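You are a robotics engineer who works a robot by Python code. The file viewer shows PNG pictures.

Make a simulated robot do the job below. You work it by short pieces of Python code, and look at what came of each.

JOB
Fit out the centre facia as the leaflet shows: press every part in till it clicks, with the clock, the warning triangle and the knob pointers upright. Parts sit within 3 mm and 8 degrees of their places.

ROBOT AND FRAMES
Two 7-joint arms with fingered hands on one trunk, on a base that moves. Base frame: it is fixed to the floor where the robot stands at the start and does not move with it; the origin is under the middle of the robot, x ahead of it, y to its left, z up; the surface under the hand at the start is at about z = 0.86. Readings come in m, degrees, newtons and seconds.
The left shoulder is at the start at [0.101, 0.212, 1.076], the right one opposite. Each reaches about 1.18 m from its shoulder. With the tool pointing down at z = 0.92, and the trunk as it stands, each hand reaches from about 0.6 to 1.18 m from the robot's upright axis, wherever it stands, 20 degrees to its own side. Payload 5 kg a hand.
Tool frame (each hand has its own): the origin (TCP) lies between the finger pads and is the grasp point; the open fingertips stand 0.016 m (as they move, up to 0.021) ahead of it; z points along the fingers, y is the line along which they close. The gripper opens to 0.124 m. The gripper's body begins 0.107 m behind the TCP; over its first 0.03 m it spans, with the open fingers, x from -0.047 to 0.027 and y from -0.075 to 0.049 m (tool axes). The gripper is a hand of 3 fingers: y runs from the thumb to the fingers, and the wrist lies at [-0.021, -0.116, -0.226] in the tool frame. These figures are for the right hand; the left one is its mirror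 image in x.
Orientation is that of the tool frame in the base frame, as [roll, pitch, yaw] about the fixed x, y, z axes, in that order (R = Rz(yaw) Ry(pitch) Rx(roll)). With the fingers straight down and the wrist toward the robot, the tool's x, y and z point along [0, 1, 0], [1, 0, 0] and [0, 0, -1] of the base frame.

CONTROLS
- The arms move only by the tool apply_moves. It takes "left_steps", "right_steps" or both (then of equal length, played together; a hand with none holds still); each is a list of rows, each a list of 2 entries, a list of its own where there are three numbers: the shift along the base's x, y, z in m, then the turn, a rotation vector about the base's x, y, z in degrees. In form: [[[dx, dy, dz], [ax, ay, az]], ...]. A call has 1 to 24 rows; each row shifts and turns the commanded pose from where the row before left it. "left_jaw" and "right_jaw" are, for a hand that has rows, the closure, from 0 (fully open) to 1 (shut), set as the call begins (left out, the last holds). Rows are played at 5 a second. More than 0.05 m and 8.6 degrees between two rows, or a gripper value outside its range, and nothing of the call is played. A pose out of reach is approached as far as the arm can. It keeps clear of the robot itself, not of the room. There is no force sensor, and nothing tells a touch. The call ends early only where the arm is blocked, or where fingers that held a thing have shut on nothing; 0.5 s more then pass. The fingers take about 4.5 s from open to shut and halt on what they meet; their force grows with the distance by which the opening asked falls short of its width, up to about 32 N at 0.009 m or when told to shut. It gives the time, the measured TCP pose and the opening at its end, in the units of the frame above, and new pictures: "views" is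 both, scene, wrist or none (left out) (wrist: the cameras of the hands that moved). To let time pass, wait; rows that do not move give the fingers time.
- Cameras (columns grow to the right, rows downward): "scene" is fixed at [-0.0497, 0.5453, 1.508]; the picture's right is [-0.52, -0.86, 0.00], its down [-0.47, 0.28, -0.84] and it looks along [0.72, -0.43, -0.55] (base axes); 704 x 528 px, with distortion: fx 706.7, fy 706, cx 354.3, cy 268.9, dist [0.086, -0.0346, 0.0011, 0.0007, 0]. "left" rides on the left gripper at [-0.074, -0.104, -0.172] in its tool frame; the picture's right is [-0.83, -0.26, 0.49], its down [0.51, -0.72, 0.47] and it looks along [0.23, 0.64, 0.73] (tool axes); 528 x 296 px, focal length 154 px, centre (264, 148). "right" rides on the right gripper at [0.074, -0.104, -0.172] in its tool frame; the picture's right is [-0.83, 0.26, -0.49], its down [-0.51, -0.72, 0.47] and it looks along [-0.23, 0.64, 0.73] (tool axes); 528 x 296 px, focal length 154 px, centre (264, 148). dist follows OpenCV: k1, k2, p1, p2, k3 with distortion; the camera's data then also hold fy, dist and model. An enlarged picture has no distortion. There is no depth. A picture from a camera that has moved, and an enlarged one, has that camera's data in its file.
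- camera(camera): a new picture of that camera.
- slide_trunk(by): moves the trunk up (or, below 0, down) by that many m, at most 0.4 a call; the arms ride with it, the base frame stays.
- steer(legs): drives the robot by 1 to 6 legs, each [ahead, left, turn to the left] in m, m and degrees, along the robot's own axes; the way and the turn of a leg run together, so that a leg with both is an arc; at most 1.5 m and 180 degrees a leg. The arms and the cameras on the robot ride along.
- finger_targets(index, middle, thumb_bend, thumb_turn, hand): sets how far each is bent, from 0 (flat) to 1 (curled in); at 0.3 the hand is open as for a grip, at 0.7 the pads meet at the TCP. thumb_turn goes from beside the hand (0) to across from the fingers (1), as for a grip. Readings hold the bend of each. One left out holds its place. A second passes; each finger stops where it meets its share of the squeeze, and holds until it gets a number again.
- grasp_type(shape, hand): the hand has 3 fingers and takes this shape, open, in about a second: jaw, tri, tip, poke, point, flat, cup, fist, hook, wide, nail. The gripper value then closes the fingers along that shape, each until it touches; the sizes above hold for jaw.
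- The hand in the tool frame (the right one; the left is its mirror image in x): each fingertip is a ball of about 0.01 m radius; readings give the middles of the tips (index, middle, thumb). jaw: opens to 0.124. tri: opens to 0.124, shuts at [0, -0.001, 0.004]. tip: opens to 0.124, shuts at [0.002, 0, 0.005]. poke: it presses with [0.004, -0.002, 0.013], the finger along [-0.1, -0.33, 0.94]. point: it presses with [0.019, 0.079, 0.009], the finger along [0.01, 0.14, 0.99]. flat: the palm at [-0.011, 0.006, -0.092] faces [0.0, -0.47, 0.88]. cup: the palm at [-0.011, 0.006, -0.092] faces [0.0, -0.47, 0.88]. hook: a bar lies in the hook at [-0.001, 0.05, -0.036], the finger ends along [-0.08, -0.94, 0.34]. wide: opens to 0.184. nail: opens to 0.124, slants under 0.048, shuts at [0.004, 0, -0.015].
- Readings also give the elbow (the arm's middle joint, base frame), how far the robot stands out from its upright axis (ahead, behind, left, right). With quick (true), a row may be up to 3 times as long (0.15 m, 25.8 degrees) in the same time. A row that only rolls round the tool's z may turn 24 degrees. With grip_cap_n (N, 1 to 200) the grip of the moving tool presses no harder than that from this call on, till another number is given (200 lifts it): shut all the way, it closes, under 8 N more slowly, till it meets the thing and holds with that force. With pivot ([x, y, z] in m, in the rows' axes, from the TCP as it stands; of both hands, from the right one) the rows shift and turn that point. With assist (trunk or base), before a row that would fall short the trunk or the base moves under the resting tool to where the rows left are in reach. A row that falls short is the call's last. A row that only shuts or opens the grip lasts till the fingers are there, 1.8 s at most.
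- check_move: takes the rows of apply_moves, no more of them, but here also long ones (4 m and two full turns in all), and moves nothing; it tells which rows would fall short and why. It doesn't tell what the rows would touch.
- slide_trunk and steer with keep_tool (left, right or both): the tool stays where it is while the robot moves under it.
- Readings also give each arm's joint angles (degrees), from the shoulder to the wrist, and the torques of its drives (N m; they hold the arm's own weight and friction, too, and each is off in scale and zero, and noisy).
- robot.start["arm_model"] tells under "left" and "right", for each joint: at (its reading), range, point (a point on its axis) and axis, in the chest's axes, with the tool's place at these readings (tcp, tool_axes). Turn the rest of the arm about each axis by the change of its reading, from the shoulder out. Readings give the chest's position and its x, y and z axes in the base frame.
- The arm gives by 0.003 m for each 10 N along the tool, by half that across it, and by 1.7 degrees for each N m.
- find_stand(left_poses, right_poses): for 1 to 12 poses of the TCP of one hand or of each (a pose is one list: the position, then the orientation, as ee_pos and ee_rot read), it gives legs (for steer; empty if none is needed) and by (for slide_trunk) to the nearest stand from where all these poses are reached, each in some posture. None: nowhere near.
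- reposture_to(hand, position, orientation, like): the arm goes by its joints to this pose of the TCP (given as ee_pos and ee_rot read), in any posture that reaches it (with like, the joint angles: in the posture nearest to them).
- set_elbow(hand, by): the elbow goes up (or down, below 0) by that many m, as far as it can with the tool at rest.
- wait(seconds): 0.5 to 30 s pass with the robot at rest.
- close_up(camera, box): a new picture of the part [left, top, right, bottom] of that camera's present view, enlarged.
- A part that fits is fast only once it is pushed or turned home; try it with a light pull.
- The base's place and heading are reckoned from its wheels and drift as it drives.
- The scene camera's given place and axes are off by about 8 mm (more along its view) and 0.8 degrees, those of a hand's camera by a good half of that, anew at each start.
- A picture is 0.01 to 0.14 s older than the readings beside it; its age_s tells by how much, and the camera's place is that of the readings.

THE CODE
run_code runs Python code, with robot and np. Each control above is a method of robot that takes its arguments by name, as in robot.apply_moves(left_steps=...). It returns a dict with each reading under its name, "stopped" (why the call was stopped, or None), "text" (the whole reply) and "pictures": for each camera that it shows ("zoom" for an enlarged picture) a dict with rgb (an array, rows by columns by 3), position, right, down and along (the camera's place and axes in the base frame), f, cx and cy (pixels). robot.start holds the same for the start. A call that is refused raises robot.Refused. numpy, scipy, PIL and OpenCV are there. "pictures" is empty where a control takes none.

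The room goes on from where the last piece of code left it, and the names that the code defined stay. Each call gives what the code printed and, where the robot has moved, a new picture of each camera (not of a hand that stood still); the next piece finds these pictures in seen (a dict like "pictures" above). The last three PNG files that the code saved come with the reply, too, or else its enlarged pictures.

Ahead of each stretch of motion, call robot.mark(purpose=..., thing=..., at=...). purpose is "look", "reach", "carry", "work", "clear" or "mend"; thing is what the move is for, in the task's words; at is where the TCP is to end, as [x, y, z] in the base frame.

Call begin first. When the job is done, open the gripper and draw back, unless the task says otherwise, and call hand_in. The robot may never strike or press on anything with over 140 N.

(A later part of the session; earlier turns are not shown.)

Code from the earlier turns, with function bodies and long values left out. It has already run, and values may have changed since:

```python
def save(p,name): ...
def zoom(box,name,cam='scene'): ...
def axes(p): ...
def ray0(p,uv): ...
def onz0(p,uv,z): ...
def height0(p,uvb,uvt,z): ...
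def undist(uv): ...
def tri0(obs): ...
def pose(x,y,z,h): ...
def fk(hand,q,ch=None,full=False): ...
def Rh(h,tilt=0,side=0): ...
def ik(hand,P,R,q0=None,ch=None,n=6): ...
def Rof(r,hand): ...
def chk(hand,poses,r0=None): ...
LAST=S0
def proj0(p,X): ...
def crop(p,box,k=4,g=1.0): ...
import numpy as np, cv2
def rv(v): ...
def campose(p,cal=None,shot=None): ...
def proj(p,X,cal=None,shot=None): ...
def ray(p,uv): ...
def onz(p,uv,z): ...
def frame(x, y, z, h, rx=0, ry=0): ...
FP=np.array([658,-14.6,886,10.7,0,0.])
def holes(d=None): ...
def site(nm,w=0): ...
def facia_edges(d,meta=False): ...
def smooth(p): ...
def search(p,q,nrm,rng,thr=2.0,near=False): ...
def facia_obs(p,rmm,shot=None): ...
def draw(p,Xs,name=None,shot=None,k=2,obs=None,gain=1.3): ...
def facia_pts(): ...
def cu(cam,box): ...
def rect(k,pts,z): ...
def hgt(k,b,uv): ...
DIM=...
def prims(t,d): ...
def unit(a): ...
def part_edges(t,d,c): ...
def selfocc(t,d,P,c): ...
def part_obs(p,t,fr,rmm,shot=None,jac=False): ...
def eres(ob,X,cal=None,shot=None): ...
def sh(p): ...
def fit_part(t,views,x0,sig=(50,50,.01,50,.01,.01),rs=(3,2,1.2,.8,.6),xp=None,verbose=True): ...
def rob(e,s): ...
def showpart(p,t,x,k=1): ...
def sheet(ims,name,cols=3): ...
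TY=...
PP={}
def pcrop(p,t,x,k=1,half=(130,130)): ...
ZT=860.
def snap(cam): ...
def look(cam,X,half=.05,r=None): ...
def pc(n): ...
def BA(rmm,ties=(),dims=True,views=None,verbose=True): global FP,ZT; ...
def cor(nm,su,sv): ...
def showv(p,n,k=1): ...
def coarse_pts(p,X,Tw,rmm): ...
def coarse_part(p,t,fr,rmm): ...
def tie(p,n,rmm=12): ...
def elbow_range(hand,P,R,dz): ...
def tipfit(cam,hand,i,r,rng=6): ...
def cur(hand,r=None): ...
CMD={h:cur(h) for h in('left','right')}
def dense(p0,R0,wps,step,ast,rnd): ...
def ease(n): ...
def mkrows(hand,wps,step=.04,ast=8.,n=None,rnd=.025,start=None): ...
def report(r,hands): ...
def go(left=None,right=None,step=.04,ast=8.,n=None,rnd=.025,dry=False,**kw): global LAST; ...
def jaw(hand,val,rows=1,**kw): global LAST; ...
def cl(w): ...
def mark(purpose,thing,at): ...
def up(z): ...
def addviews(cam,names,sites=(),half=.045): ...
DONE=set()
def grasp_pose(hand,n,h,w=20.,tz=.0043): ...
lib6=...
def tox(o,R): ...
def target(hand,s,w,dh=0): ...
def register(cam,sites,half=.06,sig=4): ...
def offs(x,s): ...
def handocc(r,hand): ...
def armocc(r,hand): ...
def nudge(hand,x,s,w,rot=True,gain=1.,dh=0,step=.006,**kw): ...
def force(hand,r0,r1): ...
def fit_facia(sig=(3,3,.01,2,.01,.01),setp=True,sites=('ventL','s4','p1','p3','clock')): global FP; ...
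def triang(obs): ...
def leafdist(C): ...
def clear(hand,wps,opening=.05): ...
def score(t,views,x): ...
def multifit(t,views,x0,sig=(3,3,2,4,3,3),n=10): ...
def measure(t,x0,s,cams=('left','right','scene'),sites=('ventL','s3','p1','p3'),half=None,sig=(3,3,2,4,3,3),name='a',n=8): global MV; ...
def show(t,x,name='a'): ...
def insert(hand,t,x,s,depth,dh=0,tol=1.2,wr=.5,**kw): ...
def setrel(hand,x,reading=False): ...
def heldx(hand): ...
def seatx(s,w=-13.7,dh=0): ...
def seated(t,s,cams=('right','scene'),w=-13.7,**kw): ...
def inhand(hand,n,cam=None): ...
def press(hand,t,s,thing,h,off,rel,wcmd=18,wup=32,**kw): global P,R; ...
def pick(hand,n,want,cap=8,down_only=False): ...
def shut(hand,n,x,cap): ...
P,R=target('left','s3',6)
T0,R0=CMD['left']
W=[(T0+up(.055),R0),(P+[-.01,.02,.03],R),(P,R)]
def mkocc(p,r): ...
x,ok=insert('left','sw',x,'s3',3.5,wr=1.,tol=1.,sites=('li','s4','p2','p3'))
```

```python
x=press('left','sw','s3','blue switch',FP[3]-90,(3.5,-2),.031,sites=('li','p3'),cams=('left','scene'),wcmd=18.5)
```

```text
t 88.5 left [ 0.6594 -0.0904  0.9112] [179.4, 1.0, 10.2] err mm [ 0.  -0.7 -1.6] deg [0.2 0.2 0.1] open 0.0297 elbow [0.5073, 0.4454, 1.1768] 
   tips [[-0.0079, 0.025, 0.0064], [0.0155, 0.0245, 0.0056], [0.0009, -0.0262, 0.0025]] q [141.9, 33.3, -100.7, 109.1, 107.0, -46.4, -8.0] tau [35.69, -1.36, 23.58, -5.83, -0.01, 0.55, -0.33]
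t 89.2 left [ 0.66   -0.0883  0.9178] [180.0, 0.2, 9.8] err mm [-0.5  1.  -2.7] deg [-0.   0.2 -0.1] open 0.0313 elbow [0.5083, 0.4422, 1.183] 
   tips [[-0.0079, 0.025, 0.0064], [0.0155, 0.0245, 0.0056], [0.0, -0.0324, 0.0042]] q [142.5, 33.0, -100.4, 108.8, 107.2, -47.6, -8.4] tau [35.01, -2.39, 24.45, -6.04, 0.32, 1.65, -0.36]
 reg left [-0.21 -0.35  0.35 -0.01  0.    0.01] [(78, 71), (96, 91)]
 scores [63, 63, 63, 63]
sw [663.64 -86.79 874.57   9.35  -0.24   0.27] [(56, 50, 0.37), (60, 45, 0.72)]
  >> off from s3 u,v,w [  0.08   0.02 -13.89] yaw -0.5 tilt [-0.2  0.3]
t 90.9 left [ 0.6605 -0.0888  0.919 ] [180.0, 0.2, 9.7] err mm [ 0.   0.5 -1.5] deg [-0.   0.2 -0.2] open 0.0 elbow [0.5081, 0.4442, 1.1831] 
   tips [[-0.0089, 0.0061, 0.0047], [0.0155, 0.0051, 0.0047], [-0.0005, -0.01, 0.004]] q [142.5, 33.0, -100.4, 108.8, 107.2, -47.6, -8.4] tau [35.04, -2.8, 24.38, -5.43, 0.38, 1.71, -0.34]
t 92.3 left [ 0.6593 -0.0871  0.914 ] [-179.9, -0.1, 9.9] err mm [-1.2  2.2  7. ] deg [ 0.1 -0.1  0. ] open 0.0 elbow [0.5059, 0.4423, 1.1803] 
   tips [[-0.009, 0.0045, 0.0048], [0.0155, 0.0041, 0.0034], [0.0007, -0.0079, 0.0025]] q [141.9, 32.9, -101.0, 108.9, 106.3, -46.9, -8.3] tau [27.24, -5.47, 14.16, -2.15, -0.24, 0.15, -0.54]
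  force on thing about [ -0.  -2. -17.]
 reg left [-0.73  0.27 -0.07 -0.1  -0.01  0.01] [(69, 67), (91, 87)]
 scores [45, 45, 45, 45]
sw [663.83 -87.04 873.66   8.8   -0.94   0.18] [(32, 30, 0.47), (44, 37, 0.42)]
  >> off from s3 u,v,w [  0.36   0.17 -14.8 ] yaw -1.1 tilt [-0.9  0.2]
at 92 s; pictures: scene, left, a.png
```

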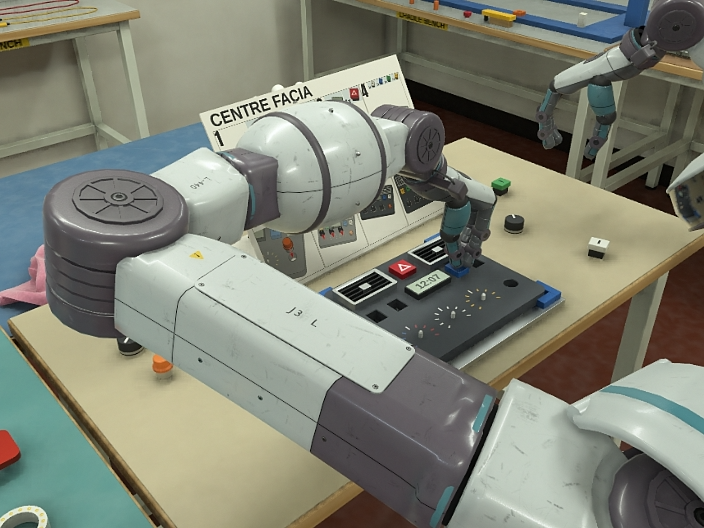

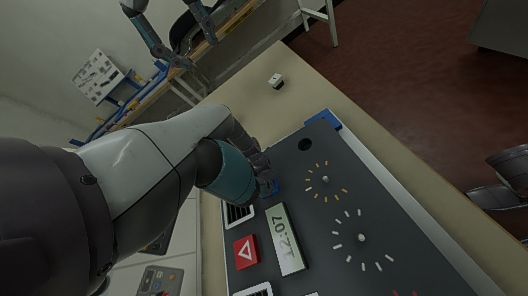

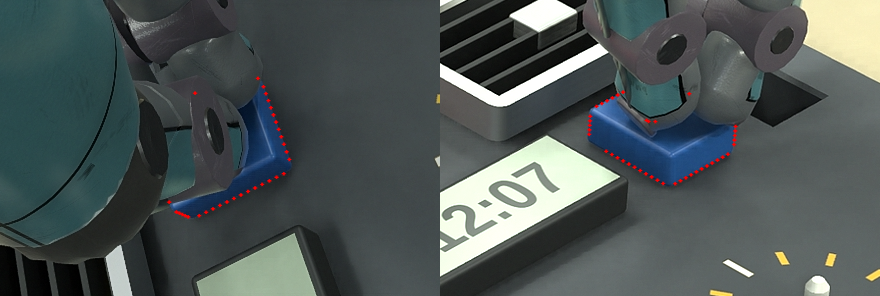

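```python
def gpose(hand,n,h,w,want,tilt=0):
    R=Rh(h,tilt); return np.r_[PP[n][:2],ZT+w]/1000-R@np.array(want)/1000,R
def see(hand,n,w):
    snap(hand); p=look(hand,pc(n),.03); x=multifit(TY[n],[p],PP[n],(3,3,.8,1,.1,.1),4); T,R=cur(hand); rel=R.T@(x[:3]/1000+up(w/1000)-T)*1000; print('grip point in tool',rel.round(1))
    sheet([showpart(p,TY[n],x)],'c'); return x,rel
def pick(hand,n,w,want,cap=8,tol=2.):
    x,rel=see(hand,n,w); P0,R0=CMD[hand]; d=R0@(rel-want)/1000; print('move',(d*1000).round(1)); assert np.linalg.norm(d[:2])<.007
    go(**{hand:[(P0+d*[1,1,.4],R0),(P0+d,R0)]},step=.012)
    x,rel=see(hand,n,w); e=rel-want
    if abs(e[0])>tol or abs(e[1])>4 or abs(e[2])>1.3: print('OFF, NOT SHUT'); return x,False
    return shut(hand,n,x,cap),True
mark('clear','blue switch',P+up(.04))
go([(P+up(.04),R)],step=.015)
WANT=np.array([-3.2,-1.5,4.2]); G,Rg=gpose('right','wht',PP['wht'][3],22,WANT,3)
WL=[(P+[0,.05,.07],R),([.70,.37,.99],Rh(-30))]; WR=[(G+[.01,0,.07],Rg),(G+up(.028),Rg)]
clear('left',WL); clear('right',WR); go(WL,WR+[(G,Rg)],dry=True)
mark('reach','white switch',G)
go(WL,WR,step=.035,left_jaw=cl(.04),right_jaw=cl(.046))
seated('sw','s3',cams=('left','right','scene'),sites=('s1','s4','p3'),name='b')
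see('right','wht',22);
```

```text
t 93.3 left [ 0.6601 -0.0885  0.9256] [180.0, 0.1, 9.8] err mm [-0.4  0.8 -2.9] deg [-0.   0.1 -0.1] open 0.0 elbow [0.5086, 0.4414, 1.1855] 
   tips [[-0.0078, 0.0056, 0.0043], [0.0155, 0.0041, 0.0034], [0.0007, -0.0079, 0.0025]] q [142.3, 33.1, -99.9, 108.9, 107.1, -48.0, -8.3] tau [34.02, -1.66, 24.42, -6.41, 0.26, 1.69, -0.43]
clearance {'hand-leaf': 0.101, 'other arm': 0.201, 'cam-leaf': 0.311, 'arm-leaf': 0.213, 'arm-table': 0.225}
clearance {'hand-leaf': 0.193, 'other arm': 0.167, 'cam-leaf': 0.387, 'arm-leaf': 0.389, 'arm-table': 0.197}
14 every row is in reach
left fingertips at the last pose, as now bent (base frame): [[0.7, 0.361, 0.984], [0.711, 0.382, 0.985], [0.693, 0.376, 0.986]]
right fingertips at the last pose, as now bent (base frame): [[0.636, -0.318, 0.884], [0.646, -0.339, 0.884], [0.578, -0.36, 0.882]]
t 96.9 left [0.699  0.3702 0.9878] [180.0, 0.1, 60.0] err mm [-1.   0.2 -2.2] deg [-0.1  0.  -0. ] open 0.039 elbow [0.2392, 0.6694, 1.1245] 
   tips [[-0.0082, 0.03, 0.0048], [0.0158, 0.0286, 0.005], [0.0004, -0.0307, 0.0034]] q [147.3, 76.7, -96.4, 111.6, 95.9, -64.1, 6.1] tau [22.5, -14.28, 25.39, -3.85, -0.13, 1.64, -0.35]
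t 96.9 right [ 0.6084 -0.3414  0.9143] [177.2, 0.0, 119.0] err mm [-1.5  1.1 -0.9] deg [-0.1  0.2 -0.2] open 0.0455 elbow [0.163, -0.687, 1.0614] 
   tips [[0.0084, 0.0324, 0.0046], [-0.0145, 0.033, 0.0048], [0.0001, -0.0336, 0.0035]] q [86.1, 86.1, -39.8, 129.0, 84.6, -60.4, 14.8] tau [22.29, 29.73, 14.03, -1.61, 0.13, 0.97, 0.65]
 reg left [ 0.9  -0.75  1.1   0.02  0.08  0.04] [(86, 72), (31, 24), (46, 39)]
 reg right [-0.16  1.45  0.21  0.11 -0.12 -0.07] [(98, 98), (108, 108), (106, 105)]
 scores [117, 117, 117, 117]
sw [663.66 -86.35 873.86   9.14  -0.26   0.4 ] [(74, 15, 0.18), (74, 71, 0.38), (74, 70, 0.25)]
  >> off from s3 u,v,w [ -0.35   0.12 -14.6 ] yaw -0.7 tilt [-0.3  0.4]
 scores [61, 61, 61, 61]
sw [ 611.51 -346.24  861.7    29.1    -0.01   -0.03] [(80, 74, 0.26)]
grip point in tool [-5.7 -1.1 30.6]
at 97 s; pictures: scene, right, left, b.png, c.png
```

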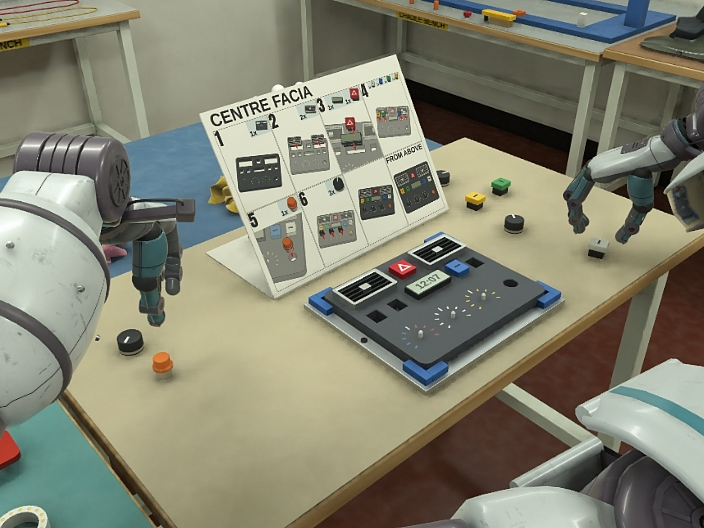

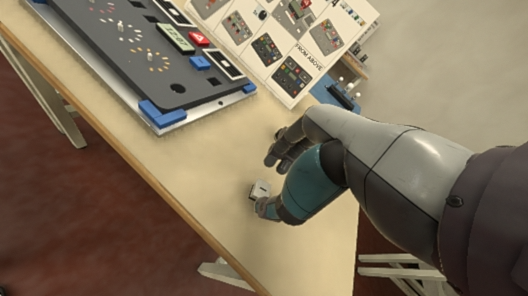

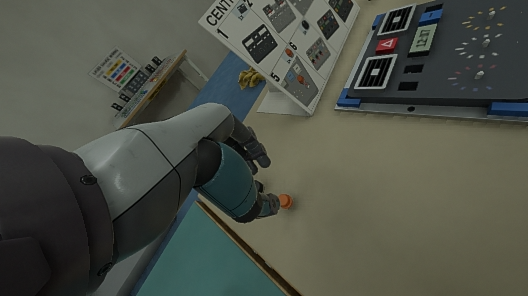

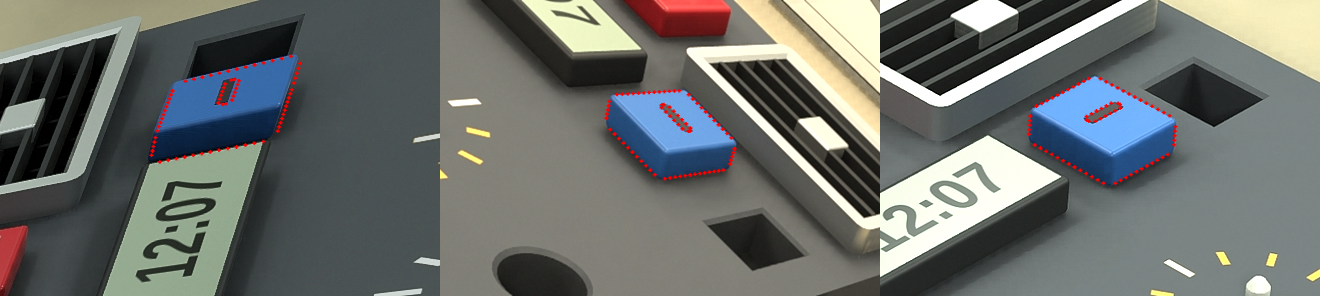

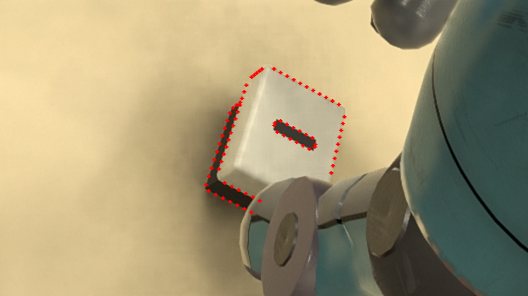

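```python
for t in DIM: print(t,{k:round(v,2) for k,v in DIM[t].items()})
fit_facia()
seated('sw','s3',cams=('left','right','scene'),sites=('s1','s4','p1','p2','p3','li'),name='b')
x,ok=pick('right','wht',22,WANT)
p=snap('scene'); sheet([look('scene',pc('wht'),.03)['rgb']],'c')
```

```text
sw {'bw': 20.01, 'bh': 24.02, 'cw': 25.92, 'ch': 29.93, 'z0': 1.1, 'z1': 14.38, 'z2': 25.49, 'r': 1.46, 'dw': 12.26, 'dh': 3.19}
tri {'bw': 25.93, 'bh': 26.0, 'cw': 31.78, 'ch': 31.88, 'z0': 0.98, 'z1': 14.28, 'z2': 25.47, 'r': 1.37, 'ta': 10.4, 'tb': -9.06, 'tw': 11.51}
clock {'bw': 67.94, 'bh': 23.8, 'cw': 73.86, 'ch': 29.98, 'z0': 1.01, 'z1': 14.24, 'z2': 25.48, 'r': 1.33, 'dw': 70.17, 'dh': 26.08}
vent {'bw': 83.89, 'bh': 47.12, 'cw': 90.2, 'ch': 52.17, 'z0': 1.09, 'z1': 14.41, 'z2': 25.47, 'iw': 77.93, 'ih': 39.89, 'iz': 24.24}
knob {'R': 16.96, 'H': 21.73, 'r': 2.36, 'Rr': 17.0, 'a': 1.41, 'b': 5.49, 'p0': 1.86, 'p1': 15.18, 'pw': 3.51}
li {'Rb': 10.46, 'z0': 1.0, 'z1': 14.37, 'Rf': 13.45, 'z2': 17.4, 'R': 10.95, 'H': 31.48, 'r': 2.05}
facia [652.06 -20.78 888.47   9.83   0.01  -0.01] change [-0.22  0.84  0.   -0.04  0.   -0.  ] 670 628
 reg left [-0.29 -0.28  0.05 -0.01  0.06  0.13] [(74, 73), (28, 24), (70, 69), (44, 37), (46, 39)]
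 reg right [-1.05  0.93  0.09  0.1  -0.1  -0.03] [(98, 98), (108, 106), (113, 113), (106, 105), (114, 114)]
 scores [125, 125, 125, 125]
sw [663.18 -85.89 874.21   9.01  -0.14   0.36] [(74, 18, 0.3), (74, 71, 0.34), (74, 74, 0.26)]
  >> off from s3 u,v,w [ -0.02  -0.16 -14.25] yaw -0.8 tilt [-0.1  0.4]
 scores [61, 61, 61, 61]
sw [ 611.53 -346.25  861.66   29.16   -0.01   -0.03] [(80, 73, 0.25)]
grip point in tool [-5.8 -1.1 30.6]
move [  2.8  -1.4 -26.4]
t 97.9 right [ 0.6126 -0.344   0.8878] [177.2, 0.0, 119.0] err mm [-0.  -0.1 -1.1] deg [-0.1  0.2 -0.2] open 0.0455 elbow [0.1587, -0.6894, 1.058] 
   tips [[0.0084, 0.0324, 0.0046], [-0.0145, 0.033, 0.0048], [0.0001, -0.0336, 0.0035]] q [83.7, 86.4, -41.2, 128.9, 82.4, -57.4, 14.7] tau [22.79, 32.21, 14.33, -1.07, -0.04, 1.06, 0.65]
 scores [62, 62, 62, 62]
sw [ 611.16 -346.18  861.33   29.22   -0.02   -0.03] [(81, 77, 0.27)]
grip point in tool [-1.2 -2.5  4.3]
t 99.5 right [ 0.6126 -0.3439  0.8879] [177.2, 0.0, 119.0] err mm [-0.  0. -1.] deg [-0.1  0.2 -0.2] open 0.0264 elbow [0.1587, -0.6894, 1.058] 
   tips [[0.0087, 0.0211, 0.0051], [-0.0147, 0.0212, 0.0044], [0.0004, -0.0252, 0.0026]] q [83.7, 86.4, -41.2, 128.9, 82.4, -57.4, 14.7] tau [22.51, 32.23, 14.53, -1.09, 0.02, 0.99, 0.69]
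 scores [56, 56, 56, 56, 56, 56, 56, 56]
sw [ 611.89 -345.59  861.7    30.52    0.14   -0.13] [(70, 64, 0.17)]
in hand [-1.1 -2.7 26.1]
at 100 s; pictures: scene, right, b.png, a.png, c.png
```

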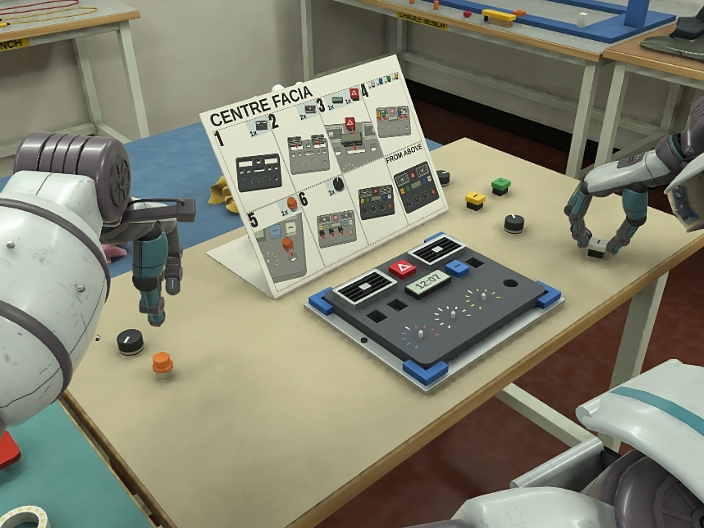

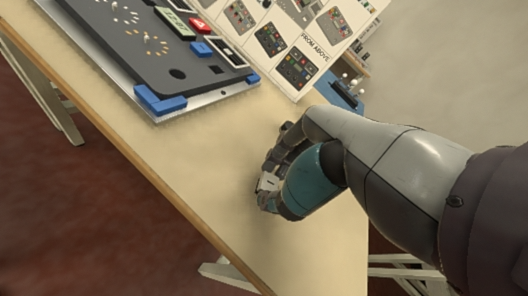

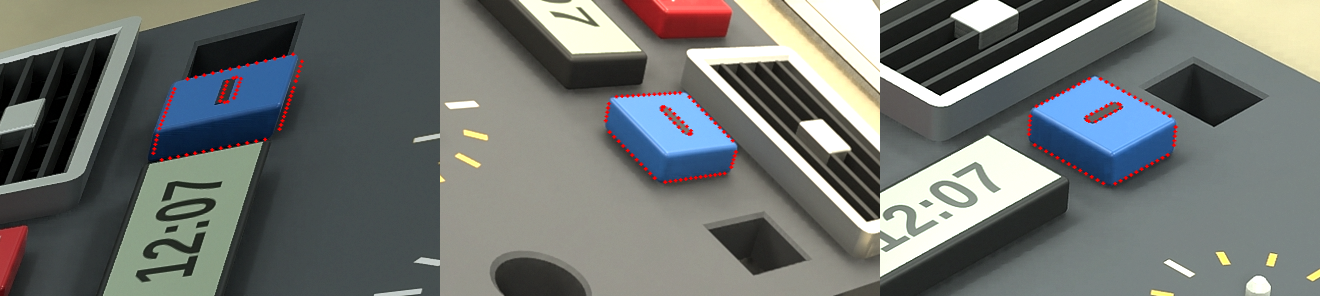

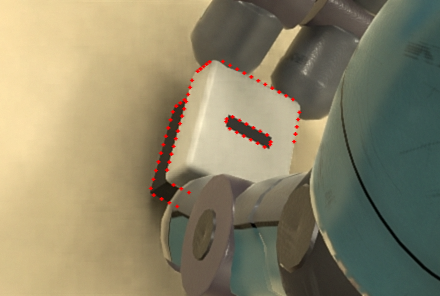

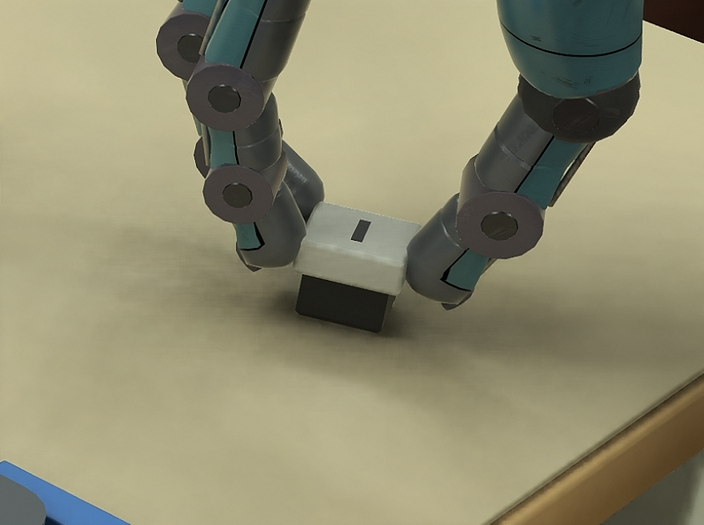

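```python
x_w=x.copy()
seated('sw','s3',cams=('right','scene'),sites=('s1','s4','p1','p2','p3','li'),name='b',half=.02)
sheet([pcrop(MV[-1],'sw',seatx('s3',-14.3),4,(440,300))],'b')
vs=register('left',('s1','s4','p1','p3'),sig=2)
sheet([showv(p,'F') for p in vs],'a',2)
```

```text
reg right [-1.3   0.5  -0.39  0.04  0.09 -0.05] [(108, 101), (85, 83), (117, 112), (121, 121)]
 scores [101, 101, 101, 101]
sw [663.3  -85.79 874.2    9.21   0.17   0.21] [(74, 53, 0.35), (74, 74, 0.27)]
  >> off from s3 u,v,w [ -0.1   -0.02 -14.26] yaw -0.6 tilt [0.2 0.2]
 reg left [ 0.22 -0.08  0.59  0.04  0.07  0.04] [(86, 72), (29, 24), (70, 69), (47, 40)]
at 100 s; pictures: b.png, a.png
```

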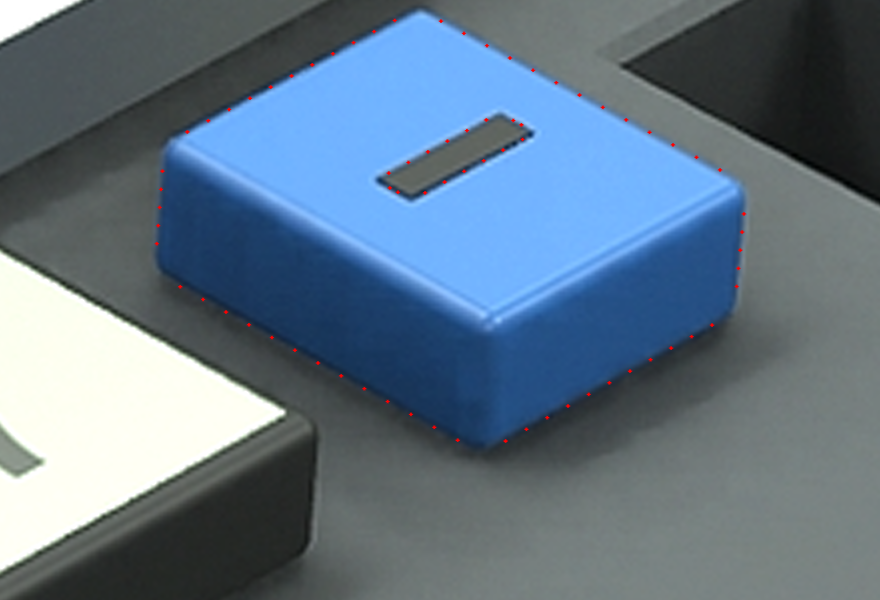

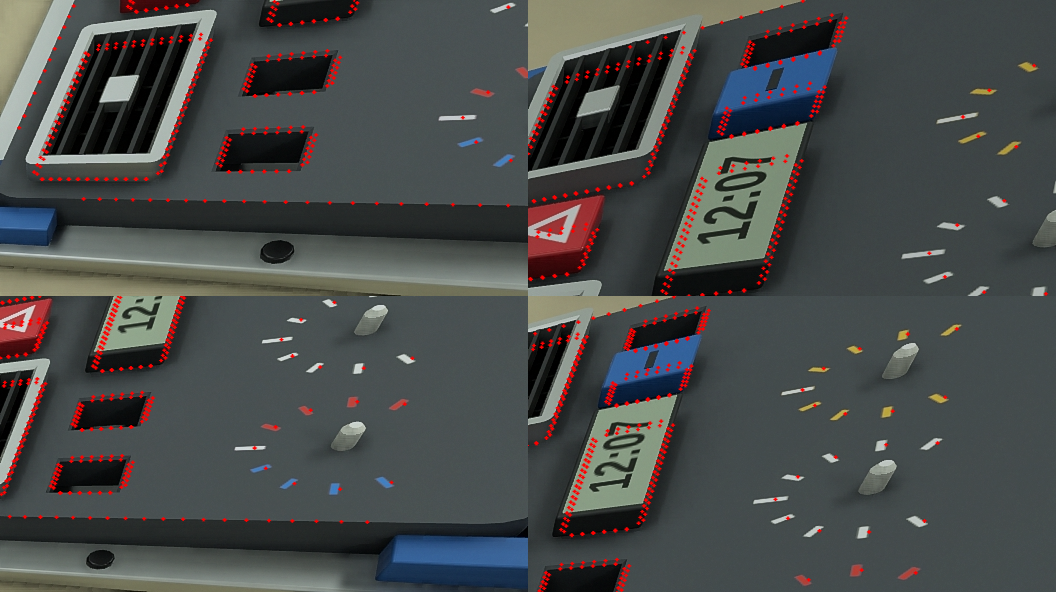

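```python
exec(lib6[lib6.index('def register'):lib6.index('def offs')].replace('for r in(1.5,1.,.7)','for r in(3.,2.,1.2,.7)'))
P,R=target('right','s4',6); T0,R0=CMD['right']
W=[(T0+up(.06),R0),(P+[0,-.01,.028],R),(P,R)]
clear('right',W,.03)
mark('carry','white switch',target('right','s4',-3)[0])
go(right=W,step=.035)
SS=('s1','s4','p1','p3','li')
x=measure('sw',heldx('right'),'s4',sites=SS); setrel('right',x)
```

```text
clearance {'hand-leaf': 0.141, 'other arm': 0.315, 'cam-leaf': 0.337, 'arm-leaf': 0.335, 'arm-table': 0.081}
t 102.1 right [ 0.6694 -0.1243  0.9181] [177.3, 0.0, 98.3] err mm [-2.4  1.6 -2.5] deg [ 0.1 -0.1 -0. ] open 0.0267 elbow [0.4212, -0.5478, 0.9509] 
   tips [[0.0087, 0.0211, 0.0051], [-0.0159, 0.0216, 0.0041], [0.0004, -0.0252, 0.0026]] q [101.8, 47.6, -51.7, 130.2, 52.5, -96.7, 57.9] tau [39.03, 11.26, 13.31, 0.28, -1.22, 0.63, 0.61]
 reg left [-0.06 -0.52 -1.47 -0.12  0.07  0.14] [(98, 98), (27, 19), (103, 103), (74, 60)]
 reg right [-1.26  0.89 -0.47  0.03  0.01 -0.04] [(101, 98), (25, 14), (137, 136), (98, 91), (73, 67)]
 scores [97, 97, 97, 97, 97, 52, 50, 41]
sw [ 669.25 -127.38  891.29   10.04    0.65    0.1 ] [(67, 58, 0.23), (83, 64, 0.34)]
  >> off from s4 u,v,w [-0.15 -1.25  2.84] yaw 0.2 tilt [0.6 0.1]
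in hand [-1.  -4.1 29.2]
at 102 s; pictures: scene, right, a.png
```

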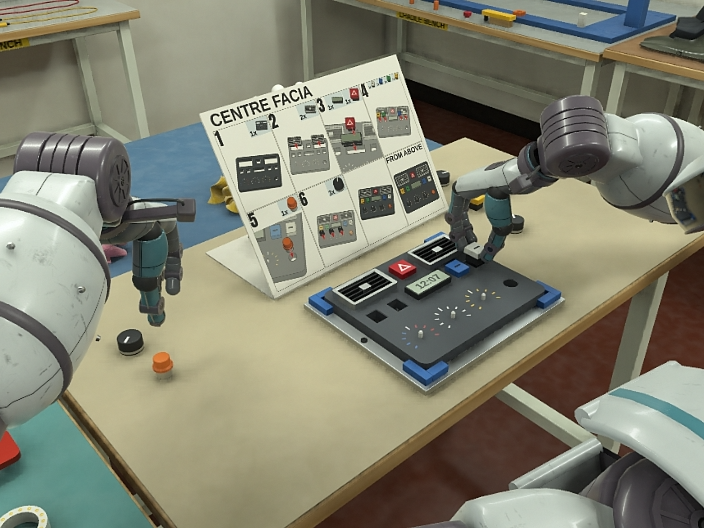

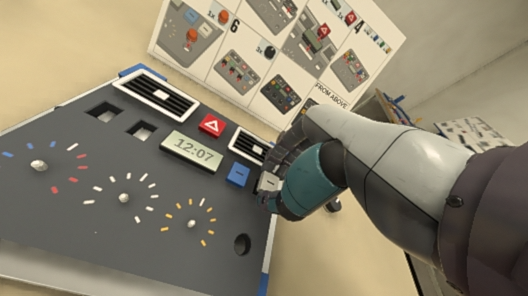

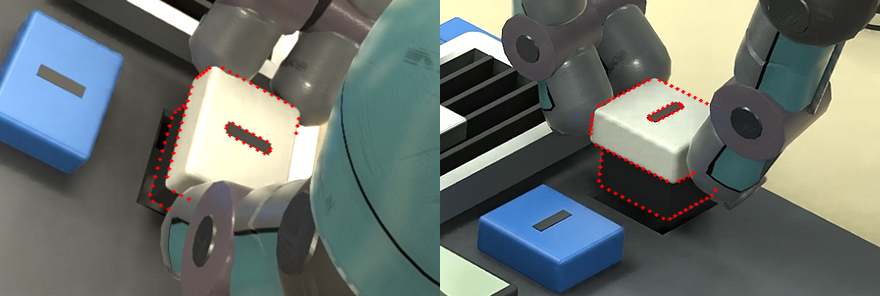

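```python
x,ok=insert('right','sw',x,'s4',3.2,wr=.5,tol=1.,sites=SS,cams=('right','scene'))
sheet([MV[-1]['rgb']],'b')
```

```text
t 102.6 right [ 0.6714 -0.1274  0.9158] [177.6, 0.4, 98.3] err mm [-1.7 -1.8 -2.5] deg [0.3 0.3 0.2] open 0.0267 elbow [0.4238, -0.5435, 0.949] 
   tips [[0.0087, 0.0211, 0.0051], [-0.0159, 0.0216, 0.0041], [0.0004, -0.0252, 0.0026]] q [101.9, 47.4, -51.9, 129.9, 52.4, -96.9, 57.7] tau [40.16, 10.05, 12.85, -0.08, -1.13, 0.48, 0.65]
 reg right [-0.36  0.44 -0.15  0.15  0.11 -0.08] [(103, 100), (29, 16), (138, 132), (105, 91), (73, 67)]
 scores [96, 96, 96, 96]
sw [ 670.51 -127.73  889.33   10.06    0.27    0.41] [(73, 62, 0.3), (86, 61, 0.32)]
  >> off from s4 u,v,w [ 0.41 -0.07  0.87] yaw 0.2 tilt [0.3 0.4]
in hand [-1.4 -4.2 28.8]
t 103.6 right [ 0.6722 -0.1262  0.9134] [177.6, 0.4, 98.3] err mm [-0.9 -0.9 -0.8] deg [0.3 0.3 0.2] open 0.0267 elbow [0.4221, -0.5453, 0.9436] 
   tips [[0.0087, 0.0211, 0.0051], [-0.0159, 0.0216, 0.0041], [0.0004, -0.0252, 0.0026]] q [101.6, 47.3, -52.1, 129.9, 52.0, -96.8, 57.8] tau [39.23, 11.22, 13.07, -0.04, -1.16, 0.67, 0.64]
 reg right [-0.28 -0.5  -0.11  0.15  0.09 -0.03] [(103, 100), (26, 16), (133, 127), (98, 83), (68, 64)]
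 scores [80, 80, 80, 80]
sw [ 670.44 -126.54  886.45   10.01    0.37    0.28] [(57, 51, 0.25), (66, 51, 0.26)]
  >> off from s4 u,v,w [-0.77  0.06 -2.  ] yaw 0.2 tilt [0.4 0.3]
in hand [-0.5 -4.1 27.6]
at 104 s; pictures: scene, right, a.png, b.png
```

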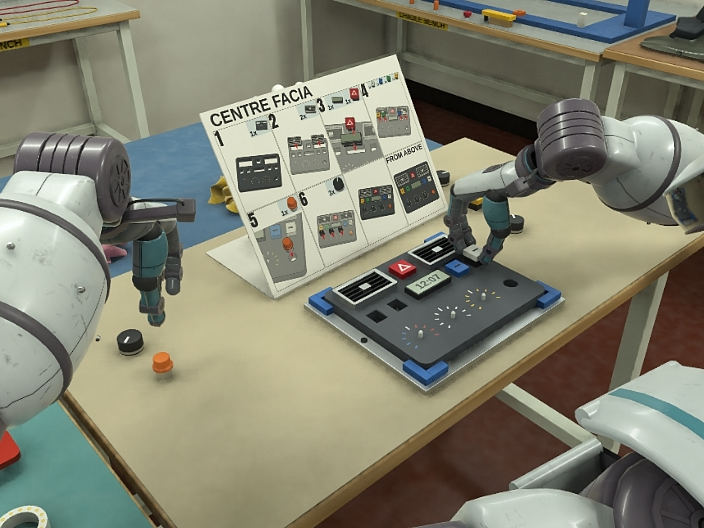

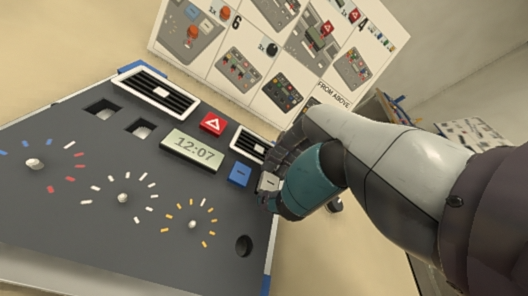

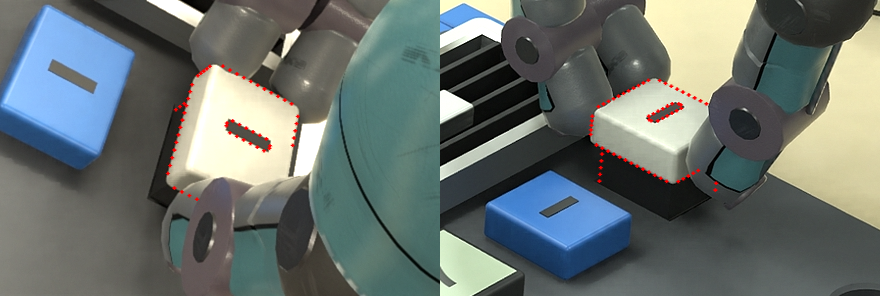

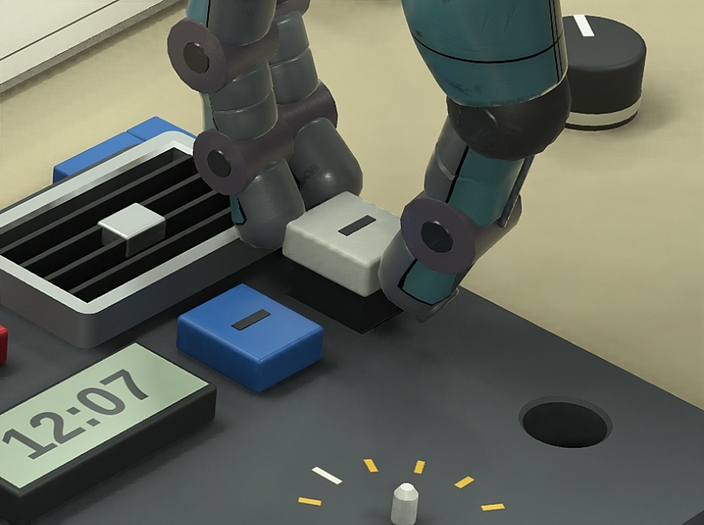

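```python
nudge('right',x,'s4',-3.6,rot=False,gain=.8)
fit_facia()
x=measure('sw',heldx('right'),'s4',sites=SS,cams=('right','scene'),n=4)
sheet([MV[-1]['rgb']],'b')
```

```text
t 104.0 right [ 0.6712 -0.1256  0.9114] [177.6, 0.4, 98.3] err mm [-1.9  0.3 -1.2] deg [0.3 0.3 0.2] open 0.0267 elbow [0.4204, -0.543, 0.9476] 
   tips [[0.0087, 0.0211, 0.0051], [-0.0159, 0.0216, 0.0041], [0.0004, -0.0252, 0.0026]] q [101.5, 47.5, -52.1, 130.0, 51.9, -96.6, 57.7] tau [39.14, 11.0, 13.02, 0.43, -1.18, 0.58, 0.68]
facia [652.05 -20.79 888.47   9.82   0.01  -0.01] change [-0.01 -0.01  0.   -0.01  0.   -0.  ] 601 533
 reg right [-1.7  -0.06 -1.11  0.14  0.    0.  ] [(102, 96), (25, 12), (145, 136), (105, 91), (71, 67)]
 scores [79, 79, 79, 79]
sw [ 670.17 -127.23  885.31    9.95    0.72    0.21] [(54, 50, 0.22), (63, 51, 0.22)]
  >> off from s4 u,v,w [-0.14 -0.29 -3.15] yaw 0.1 tilt [0.7 0.2]
at 104 s; pictures: scene, a.png, b.png
```

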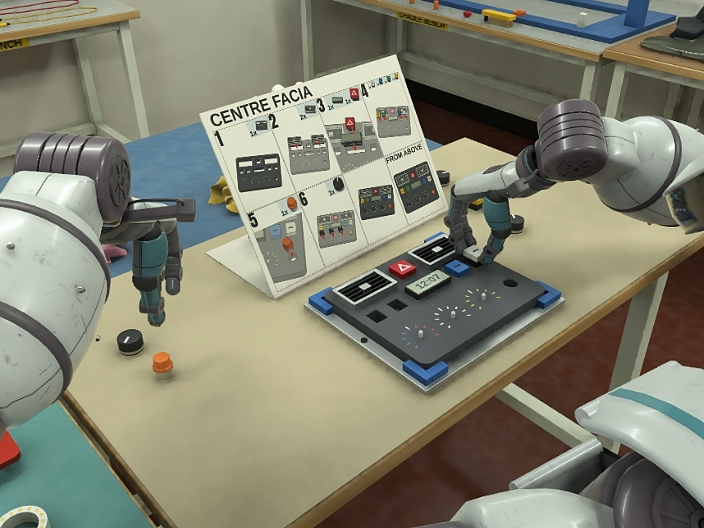

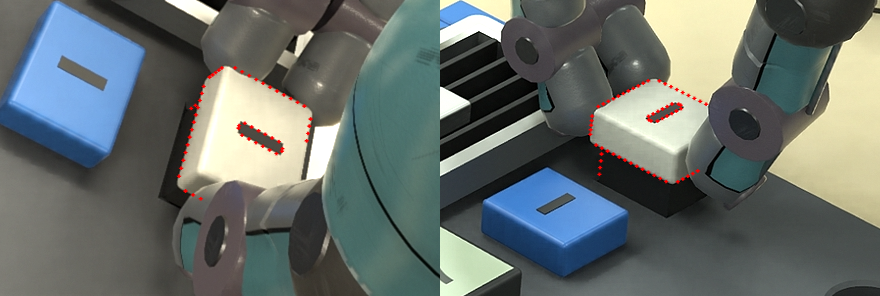

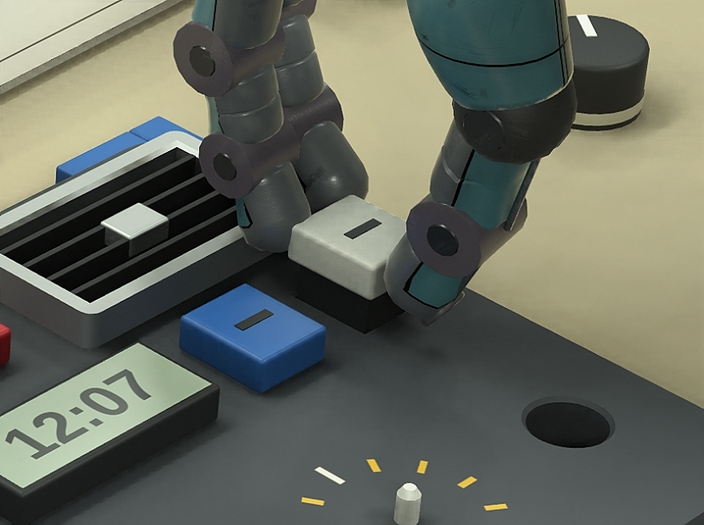

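```python
def press(hand,t,s,thing,h,off,rel,wcmd=18,wup=32,**kw):
    global P,R
    R=Rh(h); P=site(s,0)-R@np.r_[off,0]/1000
    mark('work',thing,P+up(.025))
    if rel: jaw(hand,cl(rel))
    DONE.add(s)
    go(**{hand:[(CMD[hand][0]+up(.005),CMD[hand][1]),(P+up(wup/1000),R)]},step=.012)
    fit_facia(); x=seated(t,s,**kw)
    if abs(x[2]-FP[2]+13.2)>1.3: print('NOT DOWN'); return x
    jaw(hand,1)
    r0=LAST; go(**{hand:[(P+up(wcmd/1000),R)]},step=.005); force(hand,r0,LAST)
    fit_facia(); return seated(t,s,**kw)
x=press('right','sw','s4','white switch',FP[3],(-3,-2),.035,sites=('s1','p1','p3'),cams=('right','scene'),wcmd=19,wup=34)
```

```text
t 105.5 right [ 0.6709 -0.1257  0.9116] [177.6, 0.4, 98.3] err mm [-2.2  0.2 -1. ] deg [0.3 0.3 0.2] open 0.0354 elbow [0.4204, -0.543, 0.9476] 
   tips [[0.0089, 0.0262, 0.0045], [-0.0159, 0.0269, 0.0055], [0.0004, -0.0289, 0.0033]] q [101.5, 47.5, -52.1, 130.0, 52.0, -96.7, 57.7] tau [39.46, 11.36, 13.16, 0.19, -1.38, 0.65, 0.7]
t 106.2 right [ 0.6708 -0.1243  0.9211] [-179.9, 0.0, 99.6] err mm [-1.1 -0.3 -1.4] deg [-0.   0.1 -0.2] open 0.0365 elbow [0.4281, -0.5432, 0.9519] 
   tips [[0.008, 0.027, 0.004], [-0.0159, 0.0269, 0.0055], [0.0004, -0.0289, 0.0033]] q [102.7, 46.8, -51.2, 128.3, 55.9, -97.7, 56.0] tau [40.4, 9.69, 12.89, -0.02, -1.09, 0.52, 0.73]
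facia [652.06 -20.78 888.47   9.82   0.01  -0.01] change [ 0.01  0.    0.    0.01  0.   -0.  ] 550 509
 reg right [-0.2   1.23 -0.76  0.06  0.01 -0.1 ] [(102, 99), (124, 123), (85, 82)]
 scores [99, 99, 99, 99]
sw [ 670.61 -127.35  875.3    10.19    0.24    0.  ] [(57, 57, 0.29), (69, 67, 0.2)]
  >> off from s4 u,v,w [  0.06   0.1  -13.16] yaw 0.4 tilt [0.2 0. ]
t 108.3 right [ 0.6706 -0.1242  0.9209] [-180.0, 0.0, 99.7] err mm [-1.3 -0.2 -1.6] deg [-0.   0.  -0.1] open 0.0 elbow [0.4281, -0.5432, 0.9519] 
   tips [[0.0081, 0.007, 0.0051], [-0.016, 0.0052, 0.0037], [-0.0003, -0.0091, 0.0036]] q [102.7, 46.8, -51.2, 128.3, 55.9, -97.6, 56.0] tau [40.16, 10.36, 13.03, 0.2, -1.07, 0.55, 0.74]
t 109.5 right [ 0.6685 -0.1242  0.9146] [179.9, -0.2, 99.6] err mm [-3.4 -0.2  7.1] deg [ 0.2 -0.1 -0.2] open 0.0 elbow [0.4274, -0.5398, 0.9473] 
   tips [[0.0089, 0.0058, 0.0052], [-0.0165, 0.0044, 0.0045], [-0.0007, -0.0083, 0.0028]] q [101.8, 46.9, -51.4, 128.5, 55.0, -97.0, 56.1] tau [29.71, 8.54, 5.21, -0.61, 0.82, 0.02, 0.51]
  force on thing about [  0.   4. -18.]
facia [652.06 -20.78 888.47   9.82   0.01  -0.01] change [ 0.  0.  0.  0.  0. -0.] 548 508
 reg right [-0.97  0.41  0.2   0.01 -0.07 -0.06] [(100, 98), (131, 130), (87, 85)]
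 scores [63, 63, 63, 63]
sw [ 670.45 -127.29  874.4    10.01   -0.25   -0.32] [(35, 28, 0.04), (50, 41, 0.11)]
  >> off from s4 u,v,w [ -0.03  -0.05 -14.06] yaw 0.2 tilt [-0.3 -0.3]
at 110 s; pictures: scene, right, a.png
```

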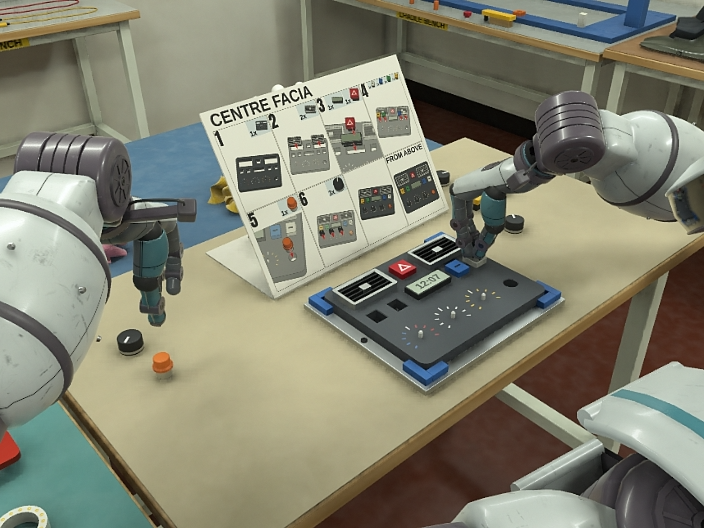

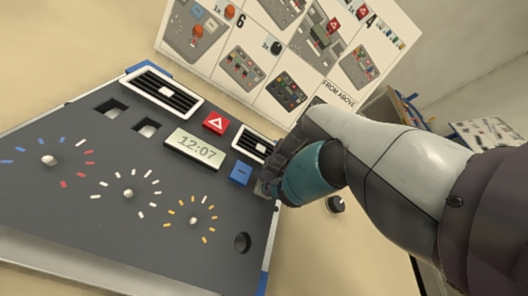

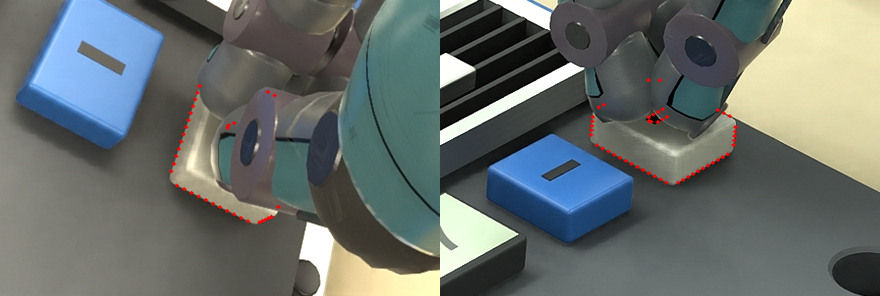

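```python
mark('clear','white switch',P+up(.042))
go(right=[(P+up(.042),R)],step=.015)
WANT=np.array([-3.5,-1.5,4.2]); G,Rg=gpose('right','grn',PP['grn'][3]+90,22,WANT,0)
WR=[(P+[.02,-.04,.06],R),(G+up(.055),Rg),(G+up(.028),Rg)]
clear('right',WR+[(G,Rg)]); go(right=WR+[(G,Rg)],dry=True)
mark('reach','green switch',G)
go(right=WR,step=.035,right_jaw=cl(.044))
fit_facia(); seated('sw','s4',cams=('scene',),name='b')
see('right','grn',22);
```

```text
t 110.3 right [ 0.6703 -0.1227  0.929 ] [-179.9, -0.1, 99.7] err mm [-1.6  1.3 -1.5] deg [ 0.1  0.1 -0.1] open 0.0 elbow [0.4302, -0.5414, 0.9573] 
   tips [[0.0089, 0.0062, 0.0054], [-0.0165, 0.0044, 0.0045], [-0.0013, -0.0062, 0.0036]] q [103.4, 46.6, -51.4, 128.1, 56.5, -97.9, 56.2] tau [40.52, 9.38, 12.74, -0.49, -1.11, 0.5, 0.61]
clearance {'hand-leaf': 0.059, 'other arm': 0.314, 'cam-leaf': 0.193, 'arm-leaf': 0.219, 'arm-table': 0.064}
11 every row is in reach
right fingertips at the last pose, as now bent (base frame): [[0.876, -0.349, 0.881], [0.88, -0.373, 0.882], [0.865, -0.361, 0.883]]
t 113.1 right [ 0.8742 -0.3591  0.9143] [180.0, 0.1, 103.2] err mm [ 1.3 -0.2 -0.8] deg [-0.1 -0.  -0.1] open 0.0439 elbow [0.3936, -0.5798, 0.9764] 
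   tips [[0.0082, 0.0319, 0.0049], [-0.0161, 0.0302, 0.0044], [-0.0001, -0.0331, 0.0039]] q [102.8, 53.1, -46.7, 91.3, 65.1, -77.9, 15.5] tau [46.15, 16.7, 15.25, 2.52, -0.18, 0.98, 0.74]
facia [652.06 -20.78 888.47   9.83   0.01  -0.01] change [-0.  0.  0.  0.  0. -0.] 563 514
 scores [61, 61, 61, 61]
sw [ 670.61 -127.28  874.02   10.07    0.69    0.24] [(74, 74, 0.27)]
  >> off from s4 u,v,w [ -0.01   0.11 -14.43] yaw 0.2 tilt [0.7 0.2]
 scores [72, 72, 72, 72]
sw [ 872.27 -362.08  861.42  -76.79   -0.01   -0.02] [(82, 79, 0.12)]
grip point in tool [-2.4 -2.6 30.9]
at 113 s; pictures: scene, right, b.png, c.png
```

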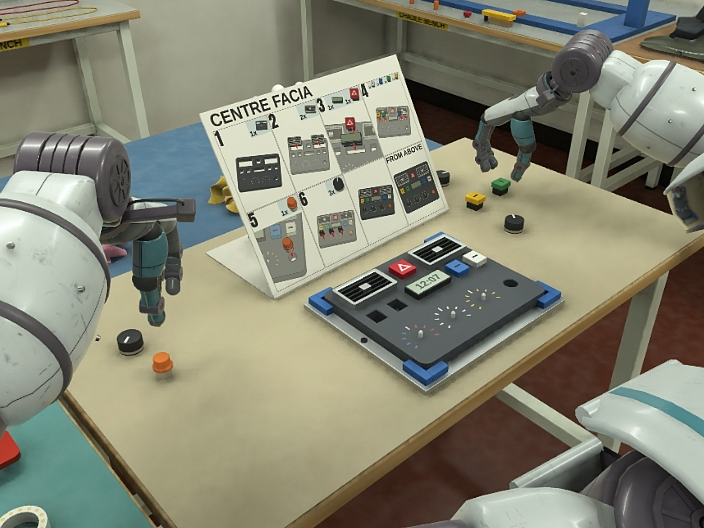

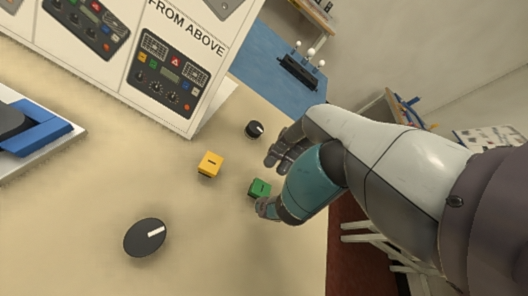

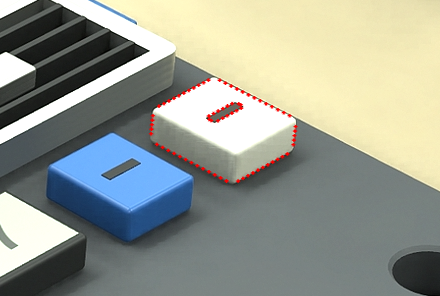

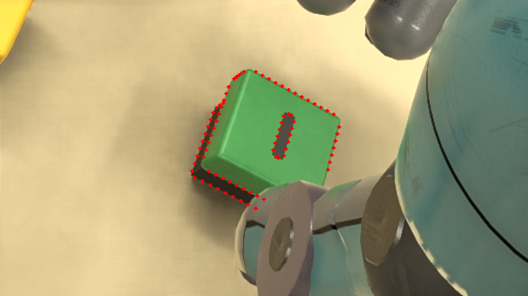

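```python
def pick(hand,n,w,want,cap=8,tol=2.2,g=.5):
    x,rel=see(hand,n,w); P0,R0=CMD[hand]; d=R0@(rel-want)/1000; d[:2]*=g; print('move',(d*1000).round(1)); assert np.linalg.norm(d[:2])<.005
    go(**{hand:[(P0+d*[1,1,.4],R0),(P0+d,R0)]},step=.012)
    x,rel=see(hand,n,w); e=rel-want
    if abs(e[0])>tol or abs(e[1])>4 or abs(e[2])>1.3: print('OFF, NOT SHUT'); return x,False
    return shut(hand,n,x,cap),True
x,ok=pick('right','grn',22,WANT)
if ok:
    P,R=target('right','s2',8); T0,R0=CMD['right']
    W=[(T0+up(.06),R0),([.76,-.25,.952],Rh(35)),(P+[0,-.01,.028],R),(P,R)]
    clear('right',W,.03); go(right=W,dry=True)
```

```text
scores [72, 72, 72, 72]
sw [ 872.29 -362.09  861.4   -76.78   -0.01   -0.02] [(82, 79, 0.11)]
grip point in tool [-2.4 -2.5 30.9]
move [ -0.6   0.4 -26.7]
t 114.2 right [ 0.8703 -0.3568  0.8864] [180.0, 0.1, 103.2] err mm [-1.9  1.7 -2. ] deg [-0.1 -0.  -0.1] open 0.0439 elbow [0.3862, -0.5815, 0.9636] 
   tips [[0.0082, 0.0319, 0.0049], [-0.0161, 0.0302, 0.0044], [-0.0001, -0.0331, 0.0039]] q [100.3, 53.5, -46.8, 92.2, 64.1, -75.8, 16.0] tau [45.49, 18.41, 15.32, 2.59, -0.15, 0.96, 0.72]
 scores [60, 60, 60, 60]
sw [ 871.49 -361.62  860.75  -76.74   -0.02   -0.04] [(77, 76, 0.24)]
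grip point in tool [-5.   0.1  3.7]
t 115.8 right [ 0.8705 -0.3568  0.8866] [180.0, 0.1, 103.2] err mm [-1.7  1.7 -1.8] deg [-0.1 -0.  -0.1] open 0.0237 elbow [0.3862, -0.5815, 0.9636] 
   tips [[0.0089, 0.02, 0.0053], [-0.0157, 0.0199, 0.0056], [-0.0004, -0.0217, 0.0026]] q [100.4, 53.5, -46.8, 92.1, 64.1, -75.8, 16.0] tau [45.19, 18.21, 15.53, 2.49, -0.09, 0.94, 0.65]
 scores [40, 40, 40, 40, 40, 40, 40, 40]
sw [ 869.98 -361.81  860.72  -77.43    0.21    0.4 ] [(61, 53, 0.31)]
in hand [-4.7 -1.6 25.9]
clearance {'hand-leaf': 0.074, 'other arm': 0.244, 'cam-leaf': 0.194, 'arm-leaf': 0.213, 'arm-table': 0.017}
17 every row is in reach
right fingertips at the last pose, as now bent (base frame): [[0.622, 0.063, 0.916], [0.647, 0.068, 0.916], [0.639, 0.023, 0.918]]
at 116 s; pictures: scene, right, c.png, a.png
```

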